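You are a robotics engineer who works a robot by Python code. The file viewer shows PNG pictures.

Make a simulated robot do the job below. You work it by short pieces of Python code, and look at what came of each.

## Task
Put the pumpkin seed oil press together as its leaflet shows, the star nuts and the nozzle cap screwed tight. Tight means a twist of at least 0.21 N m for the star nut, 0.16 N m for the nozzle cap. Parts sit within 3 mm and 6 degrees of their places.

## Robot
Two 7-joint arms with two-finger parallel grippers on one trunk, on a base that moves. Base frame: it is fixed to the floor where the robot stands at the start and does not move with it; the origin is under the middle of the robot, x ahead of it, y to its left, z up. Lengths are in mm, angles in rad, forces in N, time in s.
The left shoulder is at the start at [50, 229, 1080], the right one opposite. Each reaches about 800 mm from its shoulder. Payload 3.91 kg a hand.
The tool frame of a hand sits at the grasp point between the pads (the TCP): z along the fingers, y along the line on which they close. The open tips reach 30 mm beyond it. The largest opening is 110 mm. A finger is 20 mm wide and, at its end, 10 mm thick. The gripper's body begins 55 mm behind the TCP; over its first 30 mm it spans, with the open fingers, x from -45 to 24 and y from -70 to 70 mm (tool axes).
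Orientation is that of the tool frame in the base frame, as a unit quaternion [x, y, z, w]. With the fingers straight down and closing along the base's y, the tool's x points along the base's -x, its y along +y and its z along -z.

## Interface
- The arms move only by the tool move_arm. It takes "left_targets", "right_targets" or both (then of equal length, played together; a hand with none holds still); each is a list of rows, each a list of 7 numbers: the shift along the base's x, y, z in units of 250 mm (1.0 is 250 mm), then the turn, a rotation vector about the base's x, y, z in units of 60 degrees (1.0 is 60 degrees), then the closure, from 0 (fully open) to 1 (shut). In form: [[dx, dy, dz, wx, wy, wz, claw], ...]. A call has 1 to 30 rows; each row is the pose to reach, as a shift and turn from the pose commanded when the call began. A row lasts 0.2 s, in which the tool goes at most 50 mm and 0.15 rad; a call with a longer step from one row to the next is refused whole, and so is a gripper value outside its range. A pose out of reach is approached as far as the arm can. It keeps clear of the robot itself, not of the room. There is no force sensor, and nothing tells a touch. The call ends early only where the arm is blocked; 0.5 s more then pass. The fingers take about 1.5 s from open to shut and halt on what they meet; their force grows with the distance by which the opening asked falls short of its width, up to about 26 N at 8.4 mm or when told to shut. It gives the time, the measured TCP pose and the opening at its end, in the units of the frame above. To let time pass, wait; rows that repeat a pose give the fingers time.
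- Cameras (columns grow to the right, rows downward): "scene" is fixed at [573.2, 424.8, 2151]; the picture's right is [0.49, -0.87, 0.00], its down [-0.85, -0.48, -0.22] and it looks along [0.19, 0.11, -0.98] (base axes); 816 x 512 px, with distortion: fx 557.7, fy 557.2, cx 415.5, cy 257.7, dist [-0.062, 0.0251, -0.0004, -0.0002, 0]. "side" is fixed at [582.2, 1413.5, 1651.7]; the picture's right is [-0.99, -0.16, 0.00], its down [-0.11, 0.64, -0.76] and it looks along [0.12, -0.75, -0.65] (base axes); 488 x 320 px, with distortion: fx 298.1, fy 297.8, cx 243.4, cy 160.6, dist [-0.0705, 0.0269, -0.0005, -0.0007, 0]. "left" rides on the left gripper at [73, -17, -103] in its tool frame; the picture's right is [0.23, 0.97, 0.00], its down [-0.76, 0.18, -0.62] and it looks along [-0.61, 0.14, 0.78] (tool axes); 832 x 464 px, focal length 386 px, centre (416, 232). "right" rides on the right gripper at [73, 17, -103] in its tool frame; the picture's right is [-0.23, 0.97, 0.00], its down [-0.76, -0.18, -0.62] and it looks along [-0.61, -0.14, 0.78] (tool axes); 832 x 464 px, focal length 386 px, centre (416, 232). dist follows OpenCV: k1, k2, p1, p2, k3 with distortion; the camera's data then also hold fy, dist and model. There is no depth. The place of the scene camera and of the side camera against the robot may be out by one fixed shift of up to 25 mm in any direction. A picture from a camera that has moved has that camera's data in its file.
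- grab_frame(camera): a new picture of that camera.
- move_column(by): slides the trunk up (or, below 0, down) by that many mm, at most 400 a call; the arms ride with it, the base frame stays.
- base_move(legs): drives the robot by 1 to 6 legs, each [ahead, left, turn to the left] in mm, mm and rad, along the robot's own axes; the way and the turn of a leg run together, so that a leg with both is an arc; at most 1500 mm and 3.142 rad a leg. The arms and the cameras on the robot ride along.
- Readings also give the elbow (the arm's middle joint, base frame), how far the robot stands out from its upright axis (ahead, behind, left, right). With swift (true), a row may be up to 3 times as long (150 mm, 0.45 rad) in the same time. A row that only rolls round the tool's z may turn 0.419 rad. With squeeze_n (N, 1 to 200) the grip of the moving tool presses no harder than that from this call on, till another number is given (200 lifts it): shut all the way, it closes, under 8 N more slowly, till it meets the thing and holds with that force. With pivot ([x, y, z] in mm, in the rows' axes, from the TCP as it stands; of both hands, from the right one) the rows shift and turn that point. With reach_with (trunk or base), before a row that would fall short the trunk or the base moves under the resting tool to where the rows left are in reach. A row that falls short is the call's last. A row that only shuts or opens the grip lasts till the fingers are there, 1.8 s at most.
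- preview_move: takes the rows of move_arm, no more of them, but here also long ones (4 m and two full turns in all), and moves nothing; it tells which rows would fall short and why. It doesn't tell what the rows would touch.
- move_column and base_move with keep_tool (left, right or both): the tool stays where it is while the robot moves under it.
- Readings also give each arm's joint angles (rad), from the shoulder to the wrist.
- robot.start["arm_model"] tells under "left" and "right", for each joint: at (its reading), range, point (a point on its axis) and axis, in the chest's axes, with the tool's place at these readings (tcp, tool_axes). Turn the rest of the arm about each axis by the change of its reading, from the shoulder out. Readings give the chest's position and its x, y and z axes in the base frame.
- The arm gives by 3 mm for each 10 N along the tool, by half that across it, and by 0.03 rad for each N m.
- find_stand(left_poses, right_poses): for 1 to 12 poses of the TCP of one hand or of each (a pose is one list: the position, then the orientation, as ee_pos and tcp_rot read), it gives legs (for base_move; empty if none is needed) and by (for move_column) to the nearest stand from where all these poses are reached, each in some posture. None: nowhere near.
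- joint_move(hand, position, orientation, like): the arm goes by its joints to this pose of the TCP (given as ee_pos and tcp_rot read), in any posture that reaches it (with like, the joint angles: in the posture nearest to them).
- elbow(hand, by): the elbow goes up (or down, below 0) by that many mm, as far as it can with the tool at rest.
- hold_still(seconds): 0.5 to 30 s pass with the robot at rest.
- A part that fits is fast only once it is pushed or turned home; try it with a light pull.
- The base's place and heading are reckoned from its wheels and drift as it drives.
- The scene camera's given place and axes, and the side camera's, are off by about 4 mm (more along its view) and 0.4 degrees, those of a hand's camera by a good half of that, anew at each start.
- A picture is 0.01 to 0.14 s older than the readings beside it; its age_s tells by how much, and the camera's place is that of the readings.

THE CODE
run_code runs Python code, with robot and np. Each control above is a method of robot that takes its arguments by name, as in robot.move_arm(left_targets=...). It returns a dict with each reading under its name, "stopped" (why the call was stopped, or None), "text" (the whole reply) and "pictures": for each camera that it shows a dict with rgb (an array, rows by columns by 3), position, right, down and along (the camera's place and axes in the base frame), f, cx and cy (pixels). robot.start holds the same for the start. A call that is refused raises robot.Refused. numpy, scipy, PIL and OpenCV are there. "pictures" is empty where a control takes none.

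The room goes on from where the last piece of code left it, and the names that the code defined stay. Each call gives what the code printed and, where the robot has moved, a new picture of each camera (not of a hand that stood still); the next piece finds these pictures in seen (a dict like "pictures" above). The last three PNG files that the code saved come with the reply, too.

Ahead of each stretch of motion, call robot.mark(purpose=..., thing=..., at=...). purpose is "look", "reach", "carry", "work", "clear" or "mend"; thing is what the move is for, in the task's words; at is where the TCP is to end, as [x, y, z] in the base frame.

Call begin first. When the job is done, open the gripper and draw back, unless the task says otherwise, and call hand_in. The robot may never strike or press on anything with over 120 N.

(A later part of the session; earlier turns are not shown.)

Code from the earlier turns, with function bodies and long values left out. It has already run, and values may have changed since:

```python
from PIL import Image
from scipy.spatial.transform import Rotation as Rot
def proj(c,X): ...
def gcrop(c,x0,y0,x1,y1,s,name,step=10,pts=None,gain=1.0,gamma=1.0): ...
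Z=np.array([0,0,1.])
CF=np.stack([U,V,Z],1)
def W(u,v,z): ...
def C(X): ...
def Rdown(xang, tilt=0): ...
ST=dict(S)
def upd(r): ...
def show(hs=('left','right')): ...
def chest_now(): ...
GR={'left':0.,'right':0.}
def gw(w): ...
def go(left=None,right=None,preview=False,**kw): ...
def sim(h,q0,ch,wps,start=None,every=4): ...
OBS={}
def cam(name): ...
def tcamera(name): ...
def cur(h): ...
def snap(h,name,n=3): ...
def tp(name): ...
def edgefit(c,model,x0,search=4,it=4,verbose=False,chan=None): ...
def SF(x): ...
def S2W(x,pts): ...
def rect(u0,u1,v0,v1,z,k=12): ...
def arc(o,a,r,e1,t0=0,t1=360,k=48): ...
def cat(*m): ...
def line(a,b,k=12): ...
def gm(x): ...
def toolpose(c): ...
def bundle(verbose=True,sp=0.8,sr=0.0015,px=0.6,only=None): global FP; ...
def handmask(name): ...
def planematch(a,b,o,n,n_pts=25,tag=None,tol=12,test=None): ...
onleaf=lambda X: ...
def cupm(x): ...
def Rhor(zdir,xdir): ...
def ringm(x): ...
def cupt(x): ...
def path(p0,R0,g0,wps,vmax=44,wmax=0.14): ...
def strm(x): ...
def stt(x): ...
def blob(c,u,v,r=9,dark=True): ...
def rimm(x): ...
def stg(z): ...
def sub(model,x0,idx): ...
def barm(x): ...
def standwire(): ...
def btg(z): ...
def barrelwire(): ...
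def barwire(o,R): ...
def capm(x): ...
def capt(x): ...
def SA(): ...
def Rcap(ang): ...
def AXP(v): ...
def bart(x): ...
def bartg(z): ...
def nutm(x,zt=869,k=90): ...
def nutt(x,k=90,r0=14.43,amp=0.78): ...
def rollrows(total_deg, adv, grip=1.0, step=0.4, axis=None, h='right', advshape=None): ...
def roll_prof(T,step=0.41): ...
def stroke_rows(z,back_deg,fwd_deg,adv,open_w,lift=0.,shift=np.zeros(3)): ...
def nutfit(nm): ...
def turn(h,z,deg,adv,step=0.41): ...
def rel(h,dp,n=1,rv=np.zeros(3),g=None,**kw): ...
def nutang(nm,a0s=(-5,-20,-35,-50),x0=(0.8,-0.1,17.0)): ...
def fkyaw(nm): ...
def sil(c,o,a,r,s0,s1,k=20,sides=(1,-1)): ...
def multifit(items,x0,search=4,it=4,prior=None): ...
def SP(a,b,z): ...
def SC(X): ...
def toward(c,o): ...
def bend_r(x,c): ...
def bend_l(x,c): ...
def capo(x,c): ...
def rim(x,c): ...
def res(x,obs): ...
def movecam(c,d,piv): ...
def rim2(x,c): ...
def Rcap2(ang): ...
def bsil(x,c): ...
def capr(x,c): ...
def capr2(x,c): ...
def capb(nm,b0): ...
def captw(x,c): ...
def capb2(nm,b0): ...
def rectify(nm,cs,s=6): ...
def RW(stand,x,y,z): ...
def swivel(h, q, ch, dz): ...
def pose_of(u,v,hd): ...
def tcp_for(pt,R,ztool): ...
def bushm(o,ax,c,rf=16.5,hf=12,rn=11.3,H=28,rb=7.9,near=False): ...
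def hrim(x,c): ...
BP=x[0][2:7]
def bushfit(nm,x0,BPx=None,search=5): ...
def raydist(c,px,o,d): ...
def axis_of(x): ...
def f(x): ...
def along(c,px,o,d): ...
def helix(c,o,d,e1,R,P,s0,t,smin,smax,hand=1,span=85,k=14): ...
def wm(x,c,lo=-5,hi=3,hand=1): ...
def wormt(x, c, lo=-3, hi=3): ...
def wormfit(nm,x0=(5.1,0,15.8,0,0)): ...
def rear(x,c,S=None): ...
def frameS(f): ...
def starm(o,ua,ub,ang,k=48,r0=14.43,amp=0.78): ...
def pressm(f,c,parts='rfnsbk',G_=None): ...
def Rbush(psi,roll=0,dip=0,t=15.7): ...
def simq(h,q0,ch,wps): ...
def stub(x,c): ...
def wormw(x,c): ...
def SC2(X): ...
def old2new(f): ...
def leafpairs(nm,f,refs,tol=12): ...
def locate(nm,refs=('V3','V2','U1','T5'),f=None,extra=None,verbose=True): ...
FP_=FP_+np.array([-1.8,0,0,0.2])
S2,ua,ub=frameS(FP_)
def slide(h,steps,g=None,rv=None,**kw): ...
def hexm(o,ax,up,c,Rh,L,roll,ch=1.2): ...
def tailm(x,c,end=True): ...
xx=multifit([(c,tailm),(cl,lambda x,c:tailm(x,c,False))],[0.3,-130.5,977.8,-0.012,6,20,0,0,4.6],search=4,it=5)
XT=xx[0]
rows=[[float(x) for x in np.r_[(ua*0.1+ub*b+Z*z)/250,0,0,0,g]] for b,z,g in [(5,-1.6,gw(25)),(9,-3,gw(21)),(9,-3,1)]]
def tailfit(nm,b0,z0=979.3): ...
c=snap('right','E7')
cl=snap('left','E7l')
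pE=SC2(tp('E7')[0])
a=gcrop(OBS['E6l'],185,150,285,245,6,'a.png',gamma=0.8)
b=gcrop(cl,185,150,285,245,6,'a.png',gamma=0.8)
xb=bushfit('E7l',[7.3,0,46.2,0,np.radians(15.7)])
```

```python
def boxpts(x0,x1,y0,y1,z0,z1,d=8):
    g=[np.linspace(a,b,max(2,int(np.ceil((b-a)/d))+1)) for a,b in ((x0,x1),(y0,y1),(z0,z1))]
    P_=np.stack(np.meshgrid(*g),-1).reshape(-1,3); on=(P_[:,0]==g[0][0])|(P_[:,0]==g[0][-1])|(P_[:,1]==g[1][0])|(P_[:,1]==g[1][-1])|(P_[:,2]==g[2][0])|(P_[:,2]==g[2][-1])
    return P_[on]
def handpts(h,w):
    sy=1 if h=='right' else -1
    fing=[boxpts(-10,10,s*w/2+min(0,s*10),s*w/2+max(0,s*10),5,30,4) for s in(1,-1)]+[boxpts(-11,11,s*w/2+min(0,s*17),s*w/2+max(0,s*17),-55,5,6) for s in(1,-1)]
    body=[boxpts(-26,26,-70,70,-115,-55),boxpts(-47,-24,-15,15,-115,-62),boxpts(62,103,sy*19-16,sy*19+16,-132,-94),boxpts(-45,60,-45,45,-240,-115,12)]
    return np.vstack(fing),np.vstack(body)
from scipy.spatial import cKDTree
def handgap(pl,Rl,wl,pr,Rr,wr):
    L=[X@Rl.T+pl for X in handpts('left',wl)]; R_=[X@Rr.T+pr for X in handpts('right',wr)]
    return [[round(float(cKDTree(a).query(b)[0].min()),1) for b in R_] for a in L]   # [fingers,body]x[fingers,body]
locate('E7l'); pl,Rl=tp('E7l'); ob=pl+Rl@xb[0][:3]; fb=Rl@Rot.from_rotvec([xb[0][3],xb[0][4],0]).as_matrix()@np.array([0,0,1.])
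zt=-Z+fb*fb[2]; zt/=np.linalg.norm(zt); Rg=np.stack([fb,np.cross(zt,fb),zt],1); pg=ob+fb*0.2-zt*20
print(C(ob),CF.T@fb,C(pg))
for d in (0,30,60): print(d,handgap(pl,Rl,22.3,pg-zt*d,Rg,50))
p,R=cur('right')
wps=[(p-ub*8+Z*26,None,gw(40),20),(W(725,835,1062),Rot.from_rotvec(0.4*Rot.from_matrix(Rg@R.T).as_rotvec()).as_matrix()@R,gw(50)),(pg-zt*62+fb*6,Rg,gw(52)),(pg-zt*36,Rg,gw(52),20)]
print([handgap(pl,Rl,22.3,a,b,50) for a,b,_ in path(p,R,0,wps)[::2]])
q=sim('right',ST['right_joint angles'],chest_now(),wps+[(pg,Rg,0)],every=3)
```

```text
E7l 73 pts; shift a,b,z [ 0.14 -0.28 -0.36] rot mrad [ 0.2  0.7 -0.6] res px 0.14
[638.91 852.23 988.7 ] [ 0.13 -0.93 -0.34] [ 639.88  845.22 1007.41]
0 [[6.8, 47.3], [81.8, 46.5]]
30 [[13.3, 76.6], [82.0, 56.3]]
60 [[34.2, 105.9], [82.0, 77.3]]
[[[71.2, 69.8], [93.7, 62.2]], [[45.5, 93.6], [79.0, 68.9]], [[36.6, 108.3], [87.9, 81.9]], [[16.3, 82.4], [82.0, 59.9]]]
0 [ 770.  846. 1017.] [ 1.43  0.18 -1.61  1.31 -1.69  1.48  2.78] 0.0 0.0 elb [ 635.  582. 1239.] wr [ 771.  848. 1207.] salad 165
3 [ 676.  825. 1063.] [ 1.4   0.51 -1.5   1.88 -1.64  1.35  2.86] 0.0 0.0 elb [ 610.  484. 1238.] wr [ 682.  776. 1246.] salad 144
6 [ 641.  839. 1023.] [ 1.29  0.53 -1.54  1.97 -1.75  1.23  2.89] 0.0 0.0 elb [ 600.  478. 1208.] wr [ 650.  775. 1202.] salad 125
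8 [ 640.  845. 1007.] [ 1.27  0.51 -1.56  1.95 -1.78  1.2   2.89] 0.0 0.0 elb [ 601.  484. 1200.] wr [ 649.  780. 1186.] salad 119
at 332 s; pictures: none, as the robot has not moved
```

```python
print(go(right=wps+[(pg,Rg,gw(50))],preview=True))
robot.mark(purpose='clear',thing='worm',at=[float(x) for x in p-ub*8+Z*26])
rows=[[float(x) for x in np.r_[-ub*4.5/250,0,0,0,1]],[float(x) for x in np.r_[-ub*4.5/250,0,0,0,gw(30)]]]
upd(robot.move_arm(right_targets=rows)); GR['right']=gw(30)
snap('right','E8'); locate('E8'); xt,_=tailfit('E8',-48.5)
robot.mark(purpose='reach',thing='bush',at=[float(x) for x in pg])
go(right=wps)
c=snap('right','F0'); cl=snap('left','F0l'); show()
gcrop(c,320,60,540,260,5,'a.png',gamma=0.8)
```

```text
every row is in reach
E8 227 pts; shift a,b,z [-0.67 -0.15 -0.42] rot mrad [-0.3  0.5  0.7] res px 0.18
E8 shoulder [  0.67 -48.52 979.43] roll -0.3 0.25 [0.97]
left uvz [ 629.04  894.89 1008.95] x [-0.566, -0.583, 0.583] z [0.294, -0.803, -0.518] w 22.3 q [0.836, 0.977, -1.428, 2.197, -2.149, 0.405, -0.855] elb [ 450.68 1316.42 1158.9 ]
right uvz [ 642.34  833.03 1042.1 ] x [0.135, -0.929, -0.344] z [-0.042, 0.341, -0.939] w 51.5 q [1.326, 0.553, -1.52, 2.0, -1.71, 1.244, 2.882] elb [ 597.72  466.69 1217.7 ]
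base [273.16 836.54] 1.9 chest z 1286.8 out [430.0, 295.0, 536.0, 432.0] t 334.5
at 335 s; pictures: scene, right, side, a.png
```

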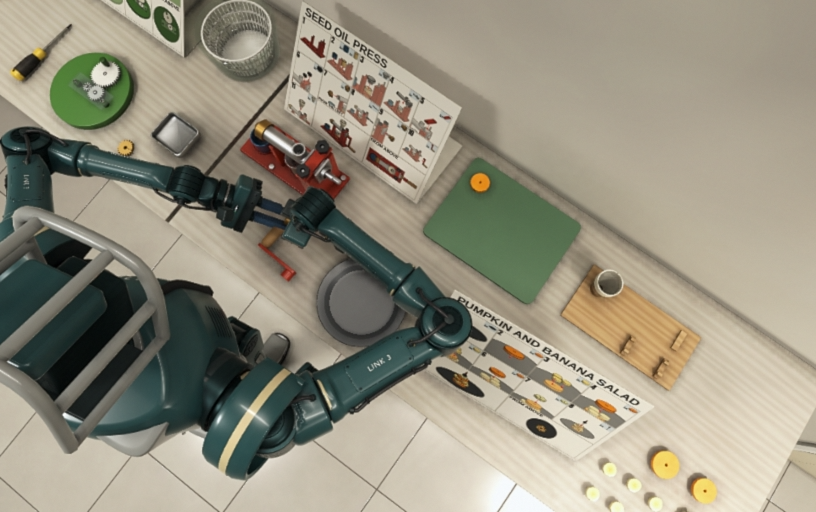

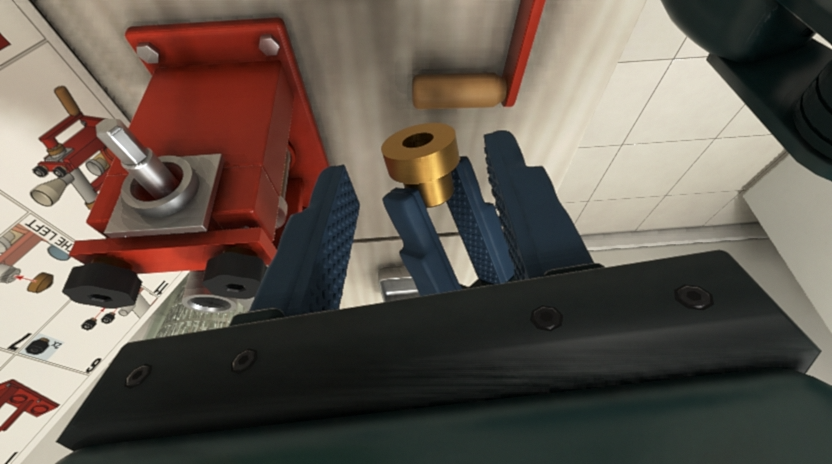

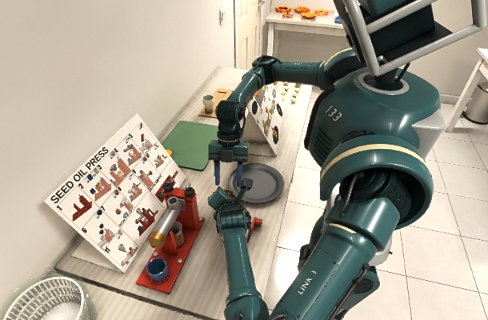

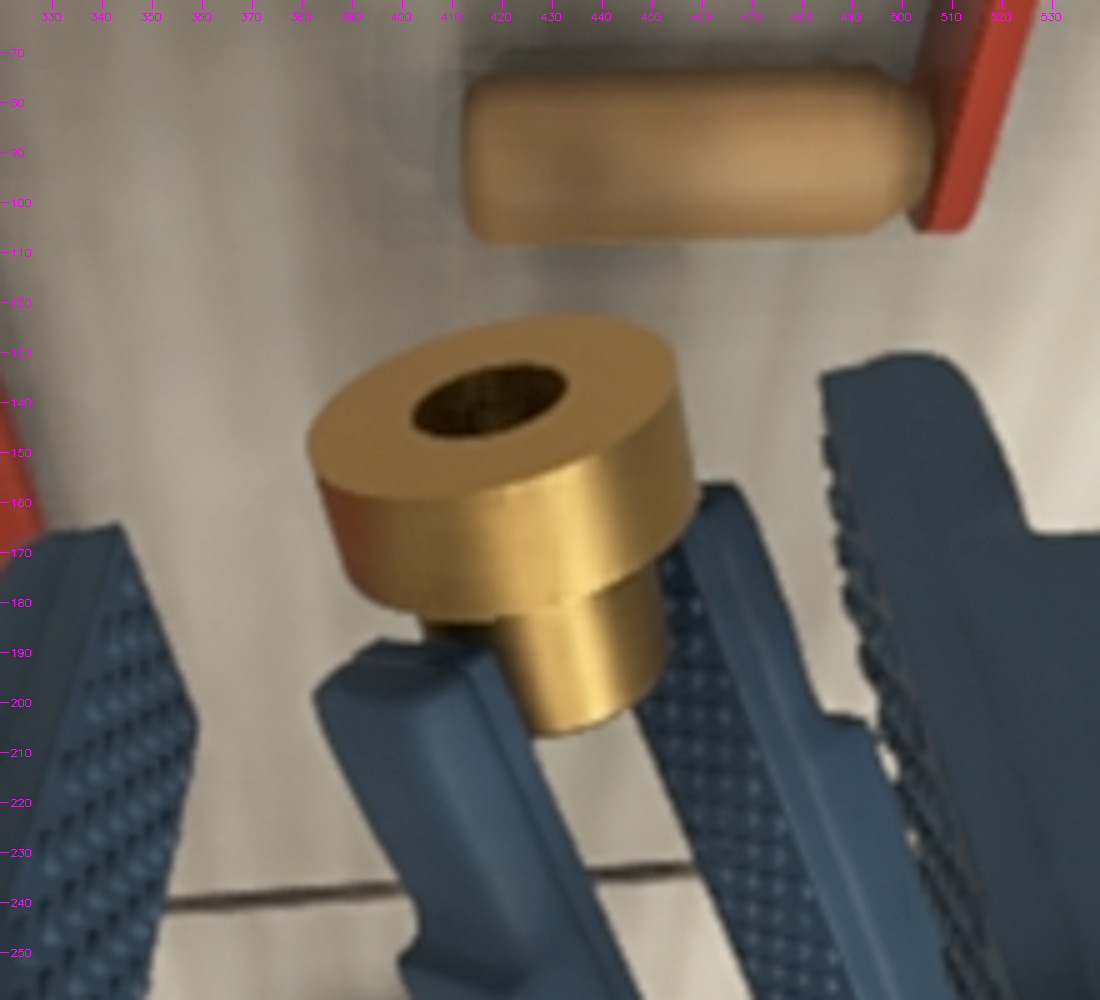

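```python
def bushb(x,c,narrow=True,rb=None):
    # seen from the flange side; x: back face centre, axis slopes (tool frame; axis = flange direction ~ +x)
    o=x[:3]; ax=np.array([1,x[3],x[4]]); ax=ax/np.linalg.norm(ax); t_=c['position']-o
    m=[arc(o,ax,BP[0],t_,-175,175,60),arc(o,ax,RB_,t_,-175,175,30),arc(o-ax*BP[1],ax,BP[0],t_,-50,50,24)]
    if narrow: m+=[arc(o-ax*(BP[3]-1.5),ax,BP[2],t_,-45,45,16)]
    return cat(*m)
RB_=7.05
tc=tcamera('F0'); xf=multifit([(tc,lambda x,c:bushb(x,c,False))],[0,2,56,0,0],search=6,it=6); print(np.round(xf[0][:3],2),np.degrees(xf[0][3:]),xf[1:])
pl,Rl=tp('F0l'); p,R=tp('F0'); print('by left',R.T@(pl+Rl@xb[0][:3]-p),R.T@Rl@Rot.from_rotvec([xb[0][3],xb[0][4],0]).as_matrix()@np.array([0,0,1.]))
gcrop(tc,360,110,480,220,9,'a.png',gamma=0.8,pts=proj(tc,bushb(xf[0],tc)[0]))
```

```text
[ 1.27  0.25 55.11] [0.31 0.22] (0.15, [0.98])
by left [-1.3   1.08 56.76] [1.   0.01 0.  ]
at 335 s; pictures: a.png
```

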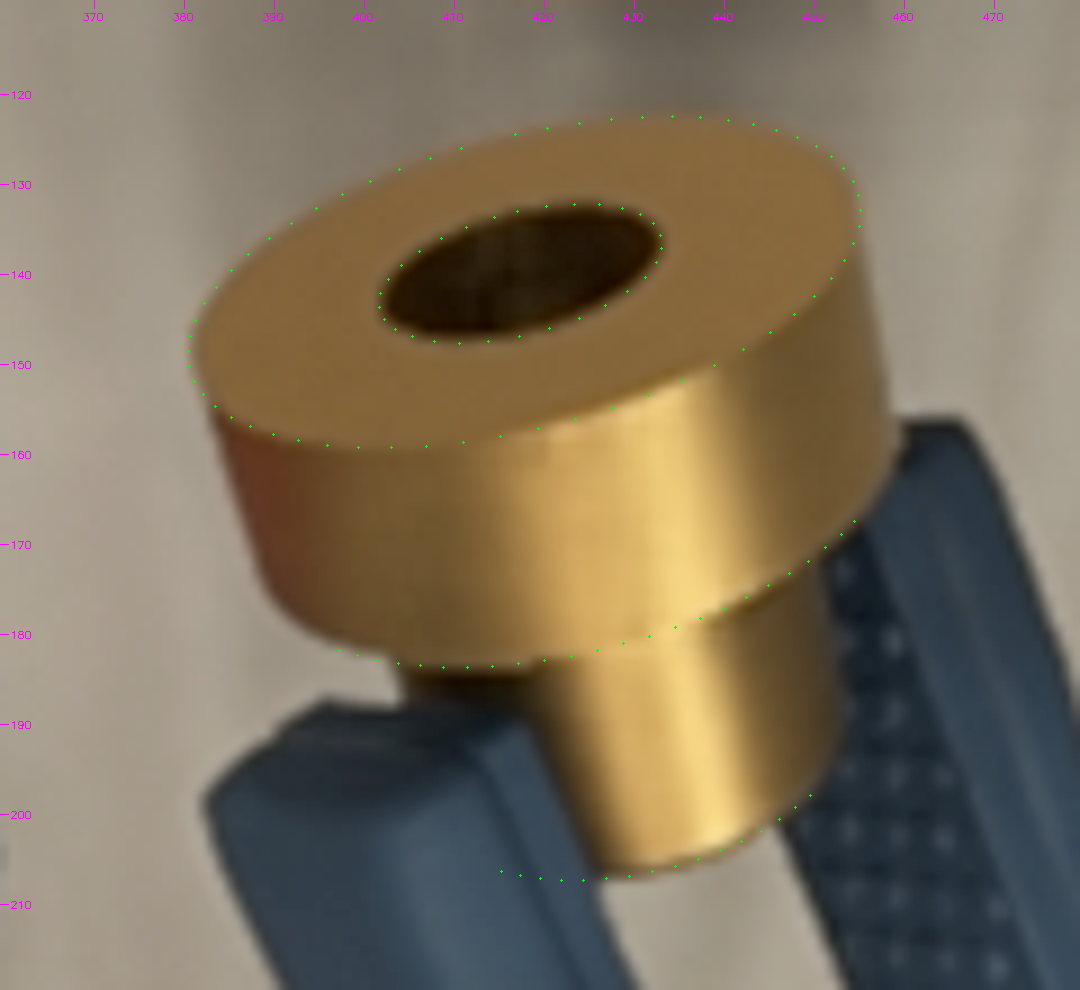

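```python
BP=np.array(BP)*1.017; RB_=7.17
xf=multifit([(tc,lambda x,c:bushb(x,c,False))],[0,0,57.8,0,0],search=3,it=4); print(np.round(xf[0][:3],2),np.degrees(xf[0][3:]),xf[1:])
p,R=cur('right'); o=xf[0][:3]
go(right=[(p+R@np.array([o[0]-0.1,o[1],o[2]-20]),R,gw(44),14)])
c=snap('right','F1'); cl=snap('left','F1l'); tc=tcamera('F1')
xf=multifit([(tc,lambda x,c:bushb(x,c,False))],[0,0,20,0,0],search=6,it=6); print(np.round(xf[0][:3],2),np.degrees(xf[0][3:]),xf[1:]); show(['right'])
gcrop(tc,330,110,520,270,6,'a.png',gamma=0.8,pts=proj(tc,bushb(xf[0],tc)[0])); gcrop(cl,320,40,540,240,5,'b.png',gamma=0.8)
```

```text
[ 0.01 -0.02 57.86] [0.27 0.22] (0.21, [0.98])
[ 0.42  0.23 19.82] [ 0.17 -0.14] (0.07, [0.99])
right uvz [ 640.48  846.08 1007.37] x [0.134, -0.927, -0.351] z [-0.047, 0.348, -0.937] w 44.5 q [1.26, 0.51, -1.562, 1.948, -1.787, 1.19, 2.88] elb [ 599.63  486.75 1198.8 ]
base [273.16 836.54] 1.9 chest z 1286.8 out [430.0, 295.0, 536.0, 418.0] t 335.8
at 336 s; pictures: scene, right, side, a.png, b.png
```

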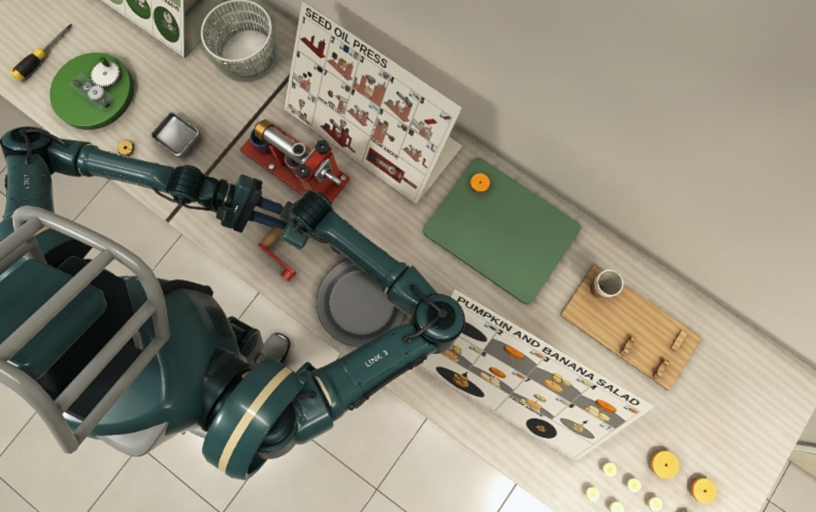

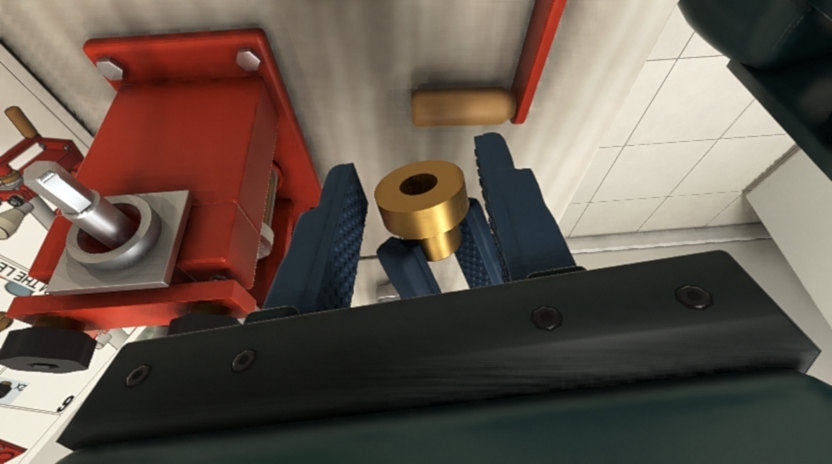

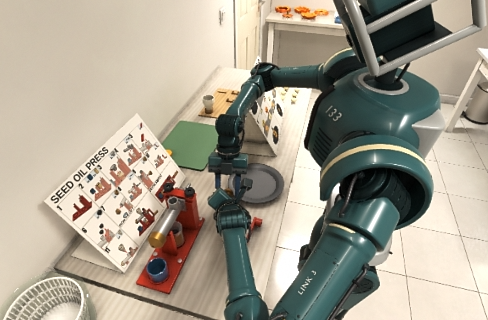

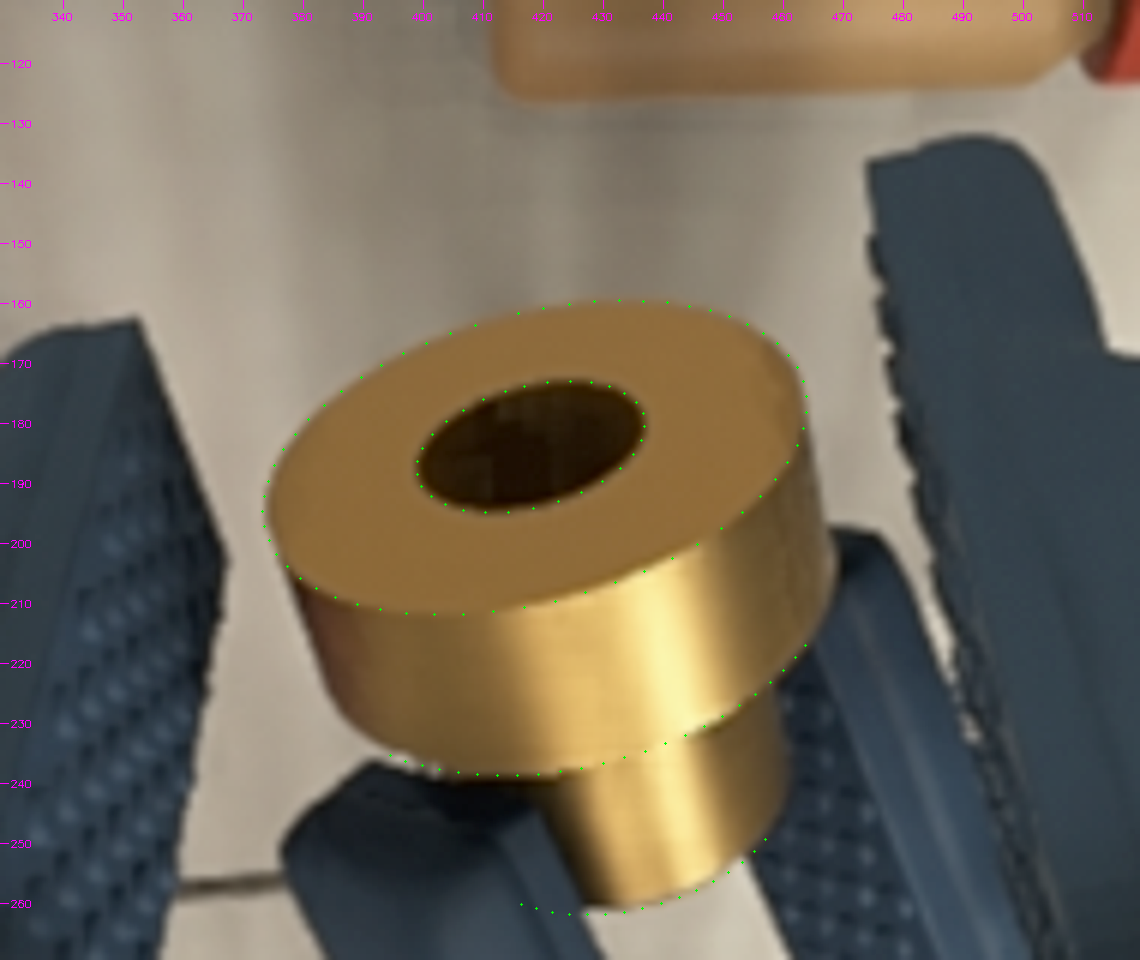

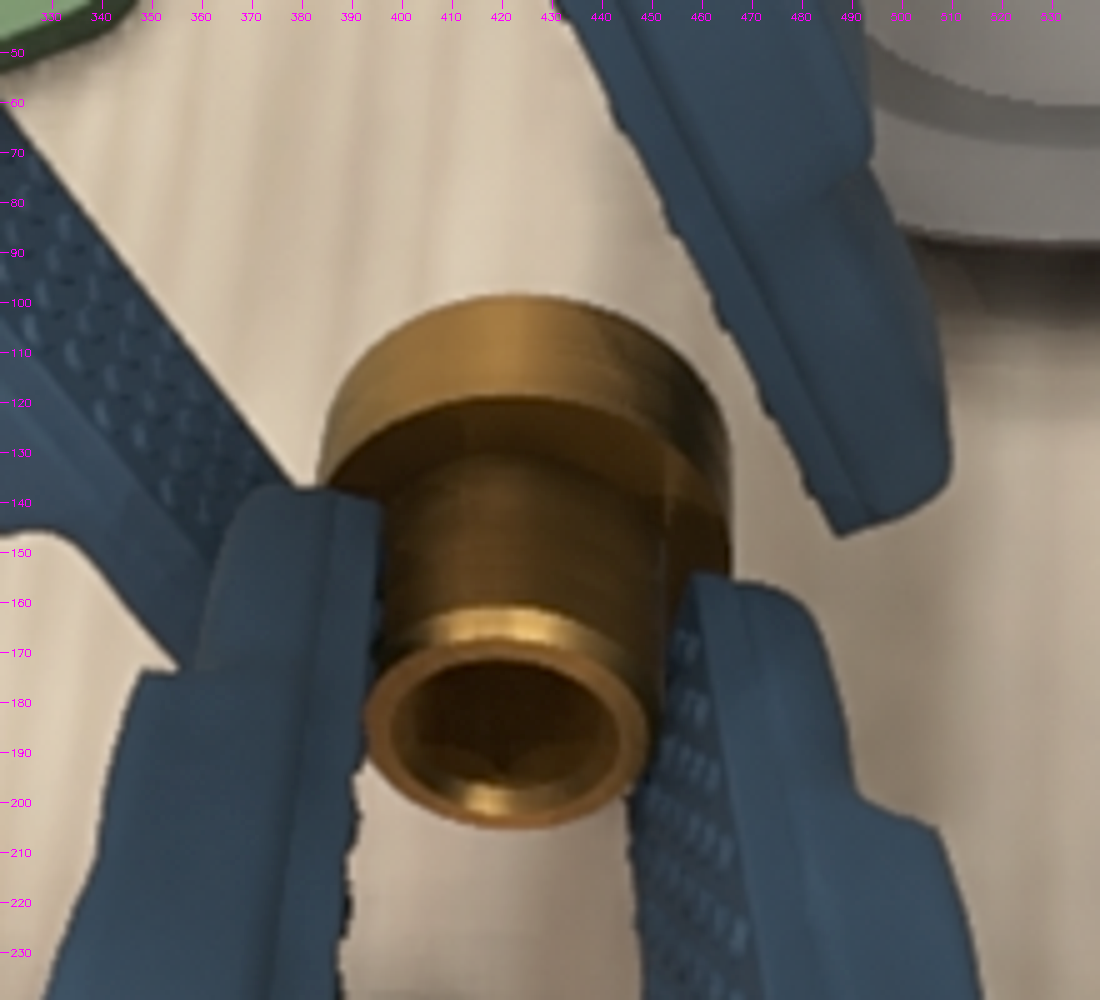

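```python
go(right=[(None,None,1)]); print(ST['right_width'])
if 32<ST['right_width']<35:
    GR['left']=1; go(left=[(None,None,gw(40))])
    snap('right','F2'); tc=tcamera('F2'); xf=multifit([(tc,lambda x,c:bushb(x,c,False))],[0.4,0,19.8,0,0],search=4,it=5); print(np.round(xf[0][:3],2),np.degrees(xf[0][3:]),xf[1:])
    o=xf[0][:3]; p,R=cur('right'); Ri=Rdown(-90+FP_[2])
    hov=S2(0.55,-67.5-6-30.2,979.4)-Ri@o
    robot.mark(purpose='carry',thing='bush',at=[float(x) for x in S2(0.4,-43.2,979.7)-Ri@o])
    go(right=[(p+R[:,0]*26,None,1,22),(hov-ub*14-ua*45+Z*3,Rot.from_rotvec(0.75*Rot.from_matrix(Ri@R.T).as_rotvec()).as_matrix()@R,1),(hov-ub*8,Ri,1,25),(hov,Ri,1,8)])
    c=snap('right','F3'); cl=snap('left','F3l'); locate('F3'); locate('F3l'); show(['right'])
    tc=tcamera('F3'); xf=multifit([(tc,bushb)],xf[0],search=4,it=5); print(np.round(xf[0][:3],2),np.degrees(xf[0][3:]),xf[1:])
    p,R=tp('F3'); axb=R@np.array([1,xf[0][3],xf[0][4]]); print('back',SC2(p+R@xf[0][:3]),'front',SC2(p+R@xf[0][:3]-axb*30.2))
    gcrop(tc,360,140,500,300,6,'a.png',gamma=0.8,pts=proj(tc,bushb(xf[0],tc)[0])); gcrop(cl,180,60,310,250,5,'b.png',gamma=0.8)
```

```text
33.3
[ 0.06 -0.04 20.24] [ 0.11 -0.4 ] (0.04, [0.98])
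F3 272 pts; shift a,b,z [-0.63 -1.03  0.32] rot mrad [0.7 1.8 0.1] res px 0.22
F3l 149 pts; shift a,b,z [ 0.59 -0.14 -0.44] rot mrad [-0.7 -0.4  0.1] res px 0.11
right uvz [767.17 795.89 999.27] x [-0.044, -0.999, 0.005] z [-0.005, -0.005, -1.0] w 33.2 q [1.395, 0.332, -1.621, 1.429, -1.721, 1.447, 2.754] elb [ 627.13  536.13 1229.2 ]
base [273.16 836.54] 1.9 chest z 1283.9 out [551.0, 295.0, 536.0, 372.0] t 338.8
[ 0.07 -0.06 20.27] [ 0.37 -0.45] (0.05, [0.97])
back [  -0.1  -104.89  979.  ] front [  0.07 -74.69 978.6 ]
at 339 s; pictures: scene, right, left, side, a.png, b.png
```

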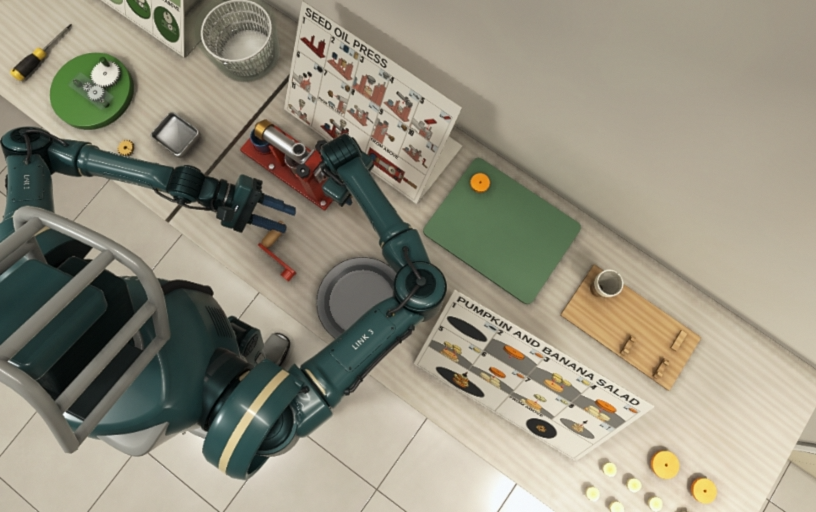

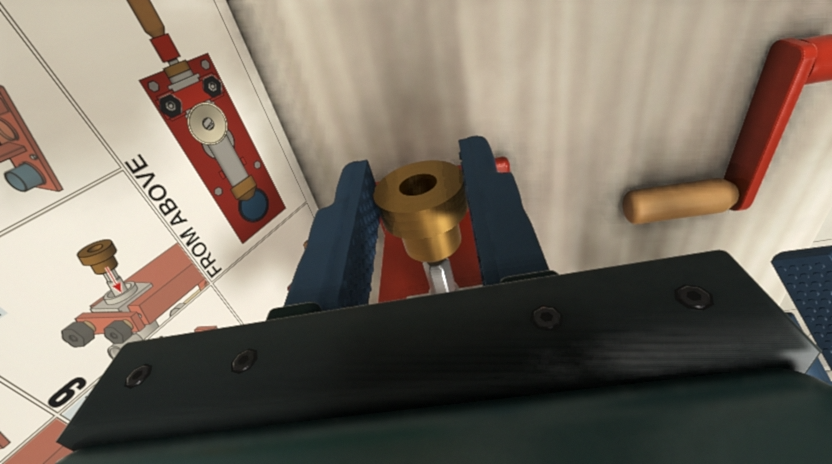

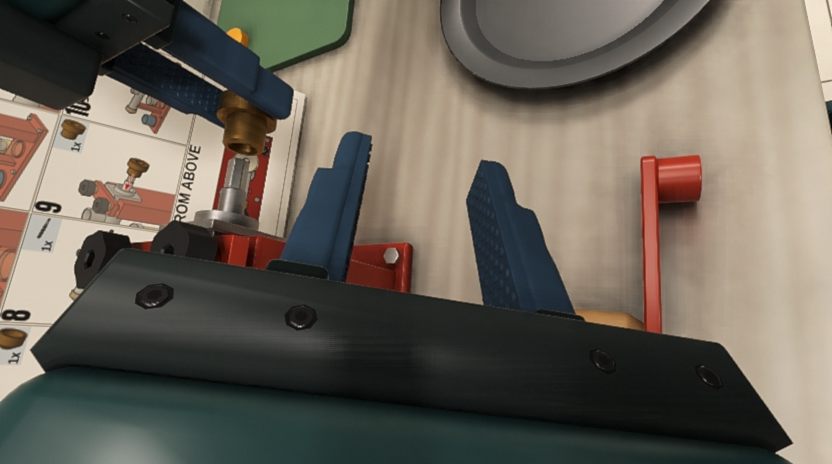

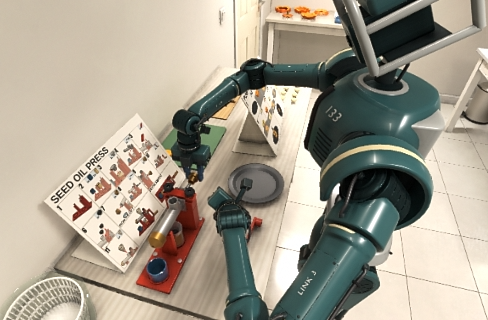

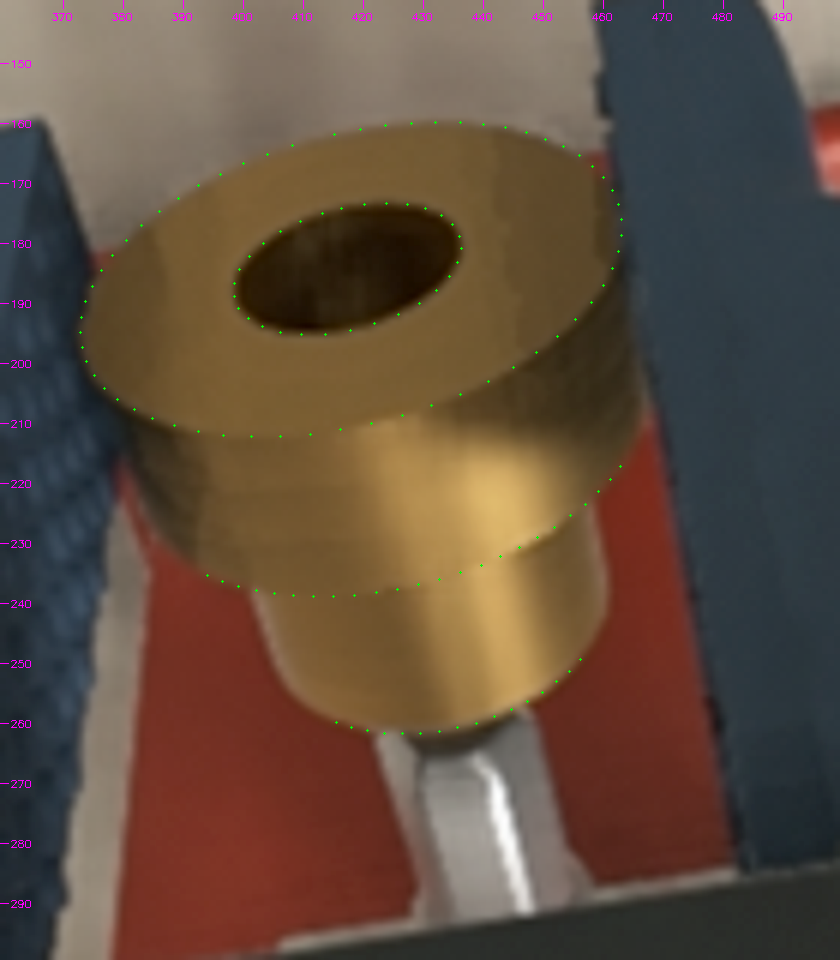

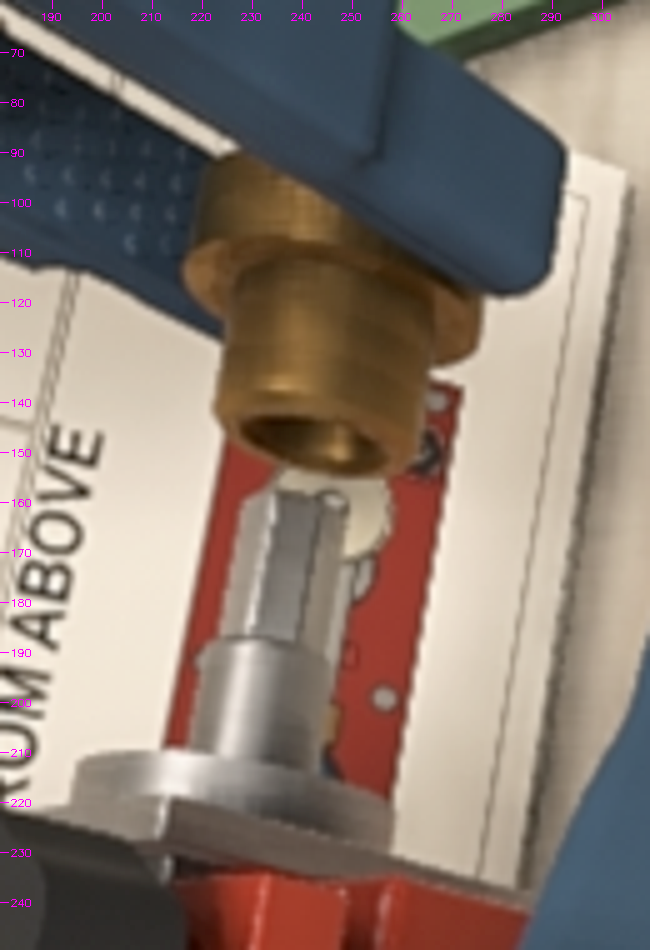

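```python
c=cam('F3'); cl=cam('F3l')
def bushR(x,c):
    o=S2(*x[:3]); ax=-ub+ua*x[3]+Z*x[4]; ax/=np.linalg.norm(ax); t_=toward(c,o)
    return cat(arc(o,ax,BP[0],t_,-175,175,60),arc(o,ax,RB_,t_,-175,175,30),arc(o-ax*BP[1],ax,BP[0],t_,-50,50,24),sil(c,o,ax,BP[2],-27,-22,6))
def bushL(x,c):
    o=S2(*x[:3]); ax=-ub+ua*x[3]+Z*x[4]; ax/=np.linalg.norm(ax); t_=toward(c,o)
    return cat(sil(c,o,ax,BP[2],-27,-19,10),arc(o-ax*BP[3],ax,BP[4],t_,-80,80,20),arc(o-ax*BP[1],ax,BP[0],t_,60,120,12),arc(o-ax*BP[1],ax,BP[0],t_,-120,-60,12))
xB=multifit([(c,bushR),(cl,bushL)],[-0.1,-104.9,979,0,0.01],search=3,it=4); print('bush',np.round(xB[0],3),xB[1:])
def hexl(x,c,ks,lo=4,hi=15):
    o=S2(x[0],-48.5,x[1]); ax=-ub; e2=np.cross(ax,Z); cs=[np.cos(x[2]+np.radians(30+60*k))*Z+np.sin(x[2]+np.radians(30+60*k))*e2 for k in range(6)]
    return cat(*[line(o+cs[k]*XT[4]+ax*lo,o+cs[k]*XT[4]+ax*hi,12) for k in ks])
xS=multifit([(c,lambda x,c:hexl(x,c,(0,1,4,5))),(cl,lambda x,c:cat(hexl(x,c,(0,1,2,5)),sil(c,S2(x[0],-48.5,x[1]),ub,6.97,2,9,10)))],[0.6,979.4,0],search=3,it=4); print('shaft',np.round(xS[0],3),xS[1:])
print('stub',multifit([(cl,stub)],[-31.2,979.6],search=4,it=4))
gcrop(cl,180,90,310,250,6,'b.png',gamma=0.8,pts=np.vstack([proj(cl,bushL(xB[0],cl)[0]),proj(cl,hexl(xS[0],cl,(0,1,2,5))[0])]))
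```

```text
bush [  -0.1  -104.95  978.9    -0.01    0.01] (0.24, [0.97, 1.0])
shaft [  0.98 979.03   0.03] (0.26, [1.0, 1.0])
stub (array([-30.43, 979.89]), 0.23, [0.98])
at 339 s; pictures: b.png
```

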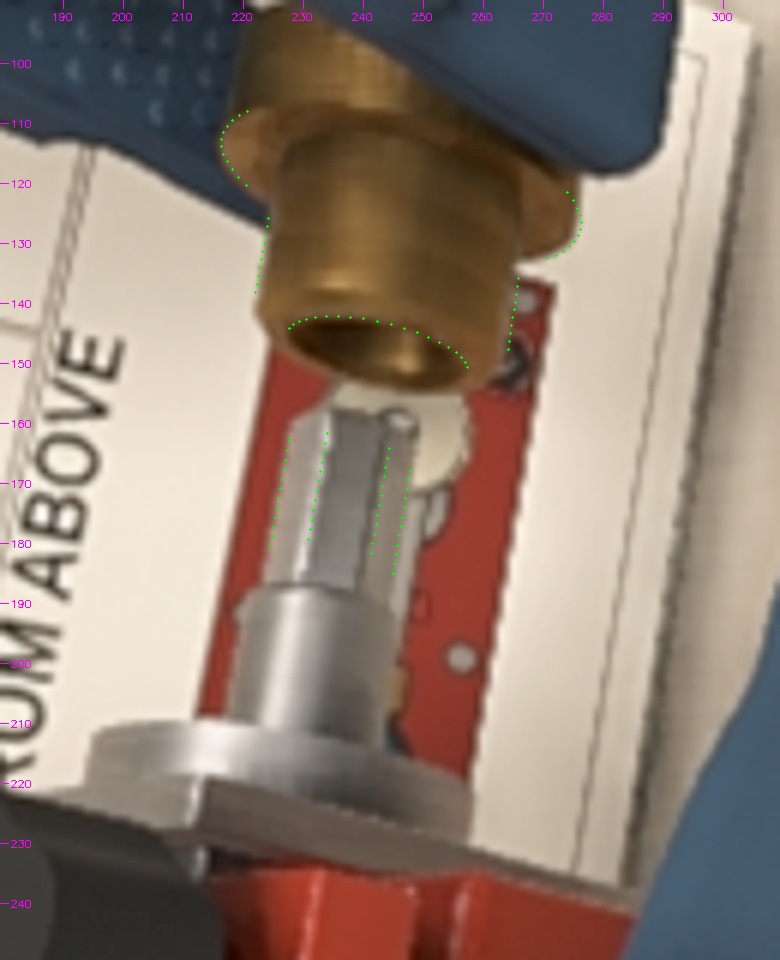

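```python
import inspect
show()
cl=snap('left','G0l'); cr=snap('right','G0')
gcrop(cl,160,40,340,270,4,'a.png')
Image.fromarray(cl['rgb']).save('b.png'); Image.fromarray(cr['rgb']).save('c.png')
print(SC2(cur('right')[0]))
```

```text
left uvz [ 629.4   894.65 1007.83] x [-0.566, -0.583, 0.582] z [0.295, -0.803, -0.517] w 40.5 q [0.836, 0.977, -1.426, 2.199, -2.149, 0.407, -0.853] elb [ 450.68 1316.42 1158.9 ]
right uvz [767.17 795.89 999.27] x [-0.044, -0.999, 0.005] z [-0.005, -0.005, -1.0] w 33.2 q [1.395, 0.332, -1.621, 1.429, -1.721, 1.447, 2.754] elb [ 627.13  536.13 1229.2 ]
base [273.16 836.54] 1.9 chest z 1283.9 out [551.0, 295.0, 536.0, 372.0] t 338.8
[   0.56 -103.68  998.95]
at 339 s; pictures: a.png, b.png, c.png
```

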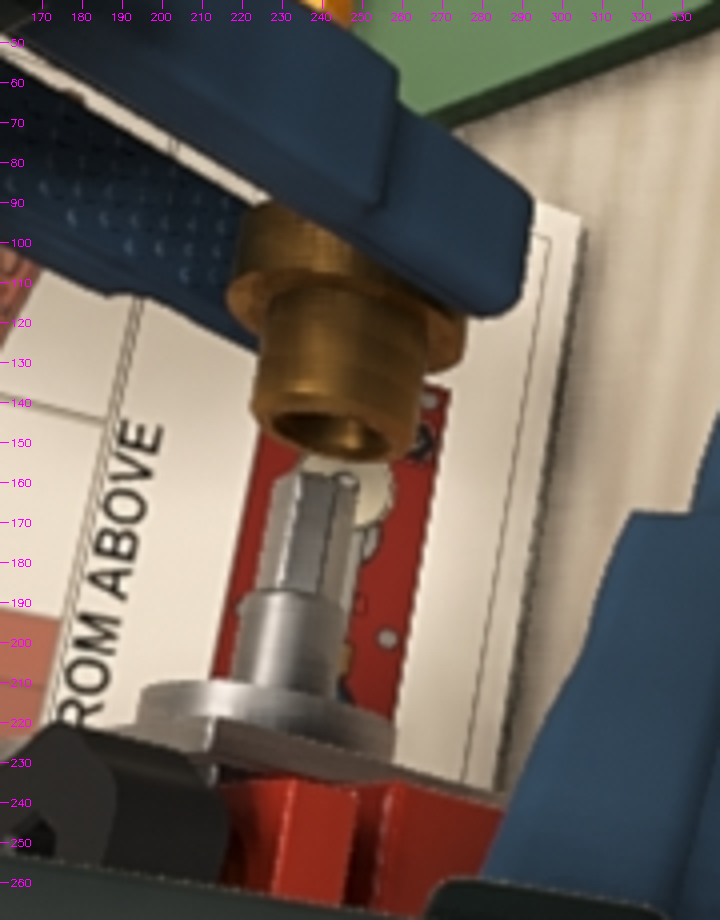

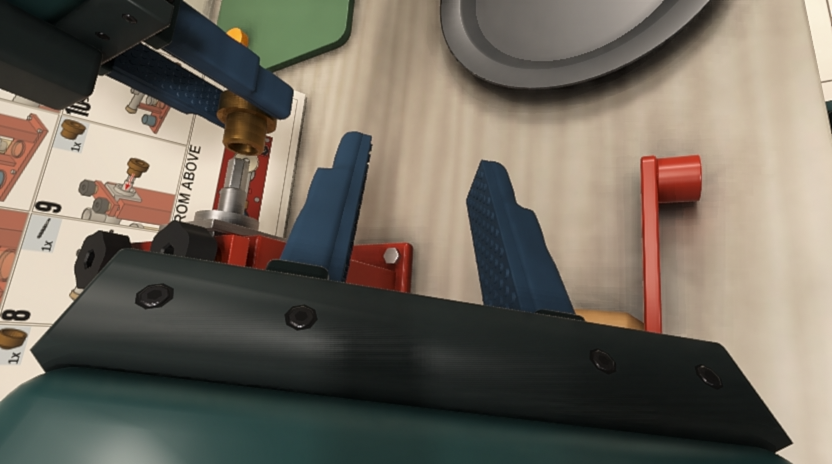

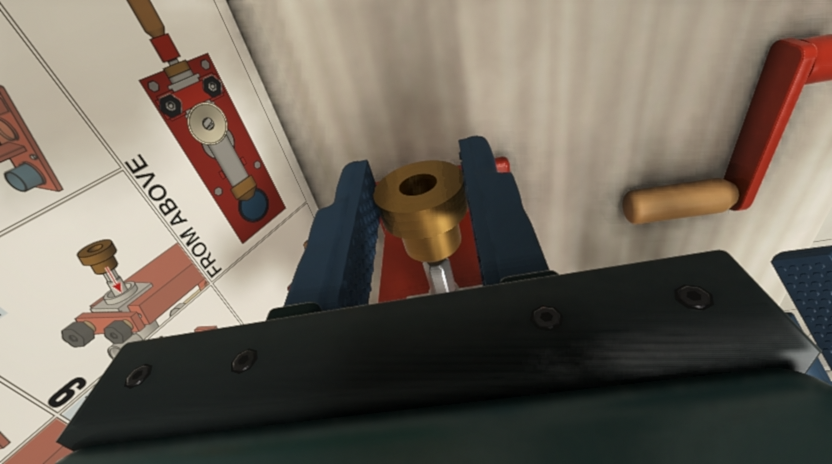

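```python
robot.mark(purpose='work',thing='bush',at=[float(x) for x in S2(1.2,-42,999.5)])
p0=cur('right')[0].copy()
r=slide('right',[(0.6,2,0.6),(0.6,7,0.6),(0.6,13,0.6),(0.6,19,0.6),(0.6,23,0.6),(0.6,26,0.6),(0.6,28.5,0.6),(0.6,31,0.6)])
cl=snap('left','G1l'); cr=snap('right','G1')
print(SC2(cur('right')[0]),ST['right_width'])
gcrop(cl,160,80,340,270,4,'a.png'); gcrop(cr,330,120,530,310,4,'b.png')
c=cam('G1'); 
p,R=tp('G1')
ct=tcamera('G1') if 'tcamera' in globals() else None
```

```text
[  1.09 -72.66 999.66] 33.2
at 341 s; pictures: scene, right, side, a.png, b.png
```

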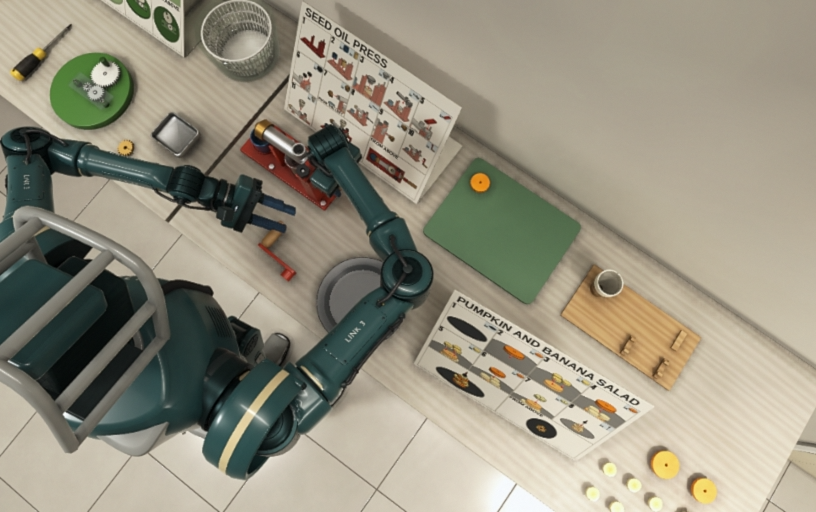

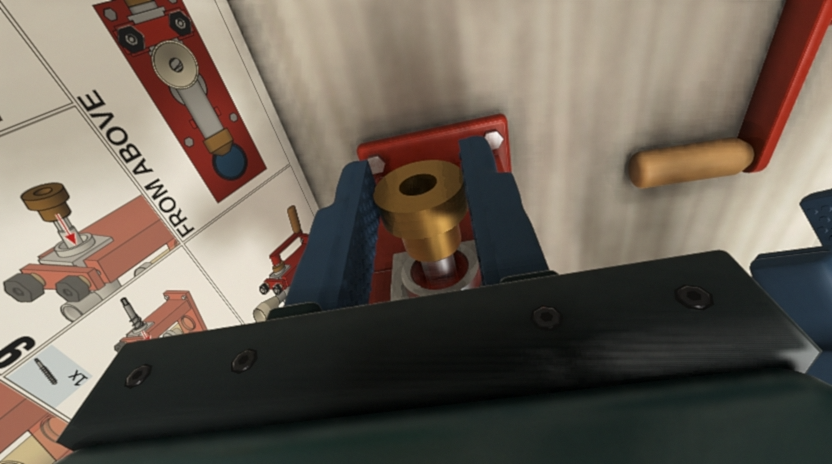

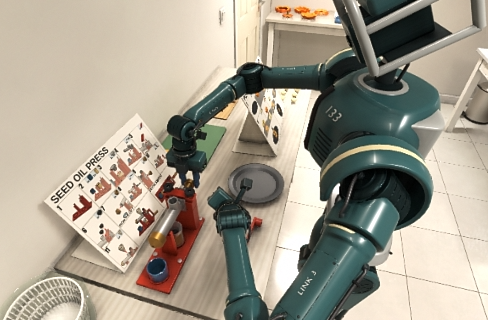

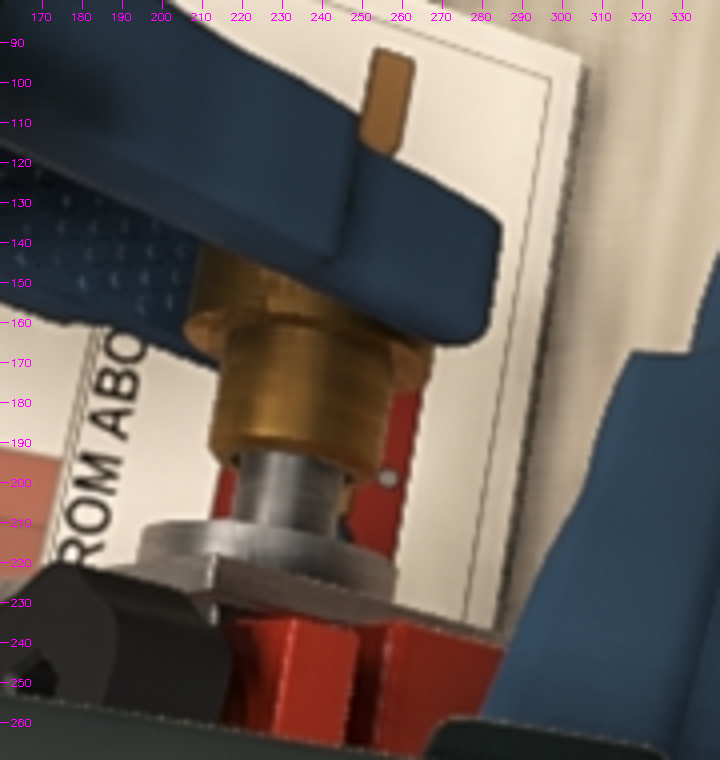

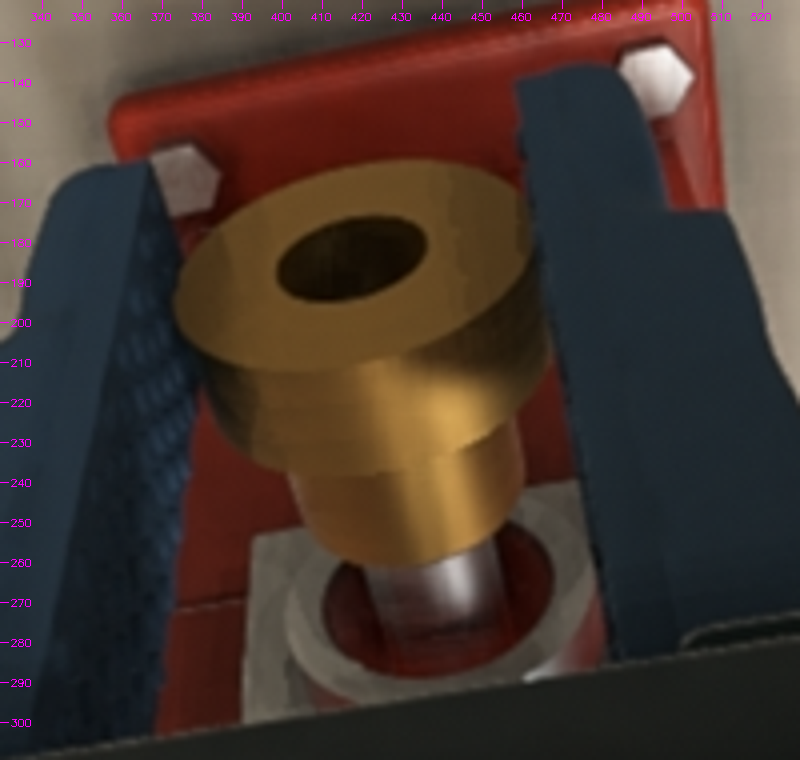

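```python
ct=tcamera('G1')
xb,e,ok=multifit([(ct,bushb)],[0.07,-0.06,20.3,0,0],search=3,prior=lambda x:np.array([(x[3])*100,(x[4])*100]))
print('bush',np.round(xb,3),e,ok)
def mouth(x,c):
    o=x[:3]; ax=np.array([1.,0,0]); t_=c['position']-o
    return cat(arc(o,ax,17,t_,-95,95,50),arc(o,ax,12.85,t_,-110,110,50))
x,e,ok=multifit([(ct,mouth)],[-42.5,0,20.3],search=5,it=6)
print('mouth',np.round(x,2),e,ok)
gcrop(ct,330,120,530,310,4,'b.png',pts=np.vstack([proj(ct,mouth(x,ct)[0]),proj(ct,bushb(xb,ct)[0])]))
for xx in (-42.0,-42.7,-43.4):
    x2,e,ok=multifit([(ct,mouth)],[xx,0,20.3],search=5,it=6,prior=lambda x:np.array([(x[0]-xx)*30])); print(np.round(x2,2),e)
```

```text
bush [ 0.23 -0.03 20.08  0.   -0.01] 0.04 [0.98]
mouth [-42.15  -0.32  19.24] 0.23 [0.94]
[-42.    -0.29  19.12] 0.02
[-42.7   -0.39  19.73] 0.01
[-43.4   -0.49  20.36] 0.23
at 341 s; pictures: b.png
```

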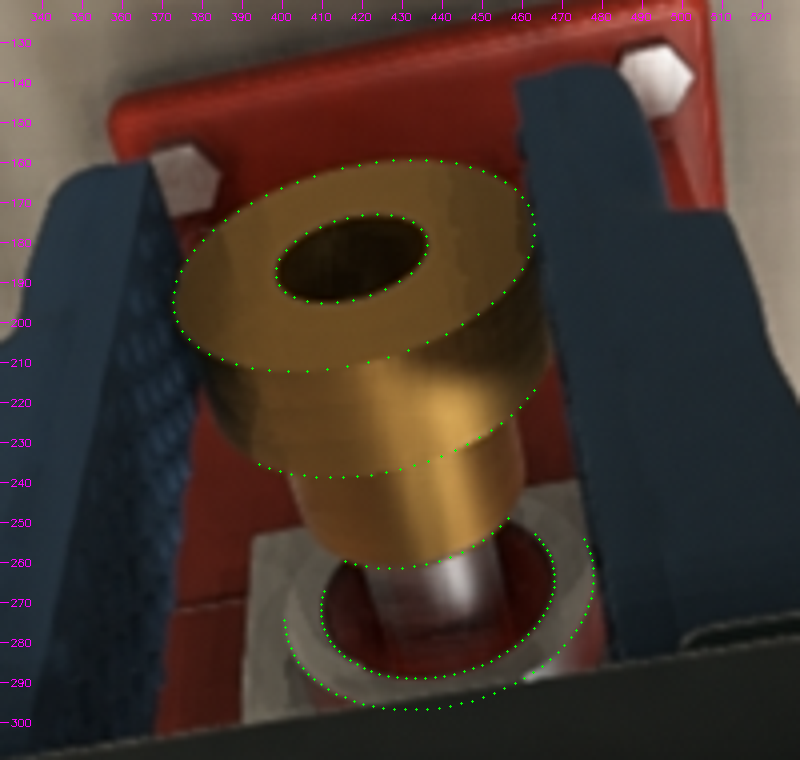

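```python
r=slide('right',[(0.2,3,0.5),(0.2,7,0.5),(0.2,10.5,0.5),(0.2,13,0.5),(0.2,15.5,0.5),(0.2,18,0.5)])
cl=snap('left','G2l'); cr=snap('right','G2')
print(SC2(cur('right')[0]),ST['right_width'])
gcrop(cl,160,110,340,270,4,'a.png'); gcrop(cr,330,120,530,310,4,'b.png')
ct=tcamera('G2')
xb,e,ok=multifit([(ct,lambda x,c:bushb(x,c,False))],[0.2,-0.06,20.1,0,0],search=3,prior=lambda x:np.array([(x[3])*100,(x[4])*100]))
print('bush',np.round(xb,3),e,ok)
```

```text
[   1.02  -54.69 1000.09] 33.2
bush [ 0.12 -0.06 20.27  0.   -0.02] 0.23 [0.95]
at 343 s; pictures: scene, right, side, a.png, b.png
```

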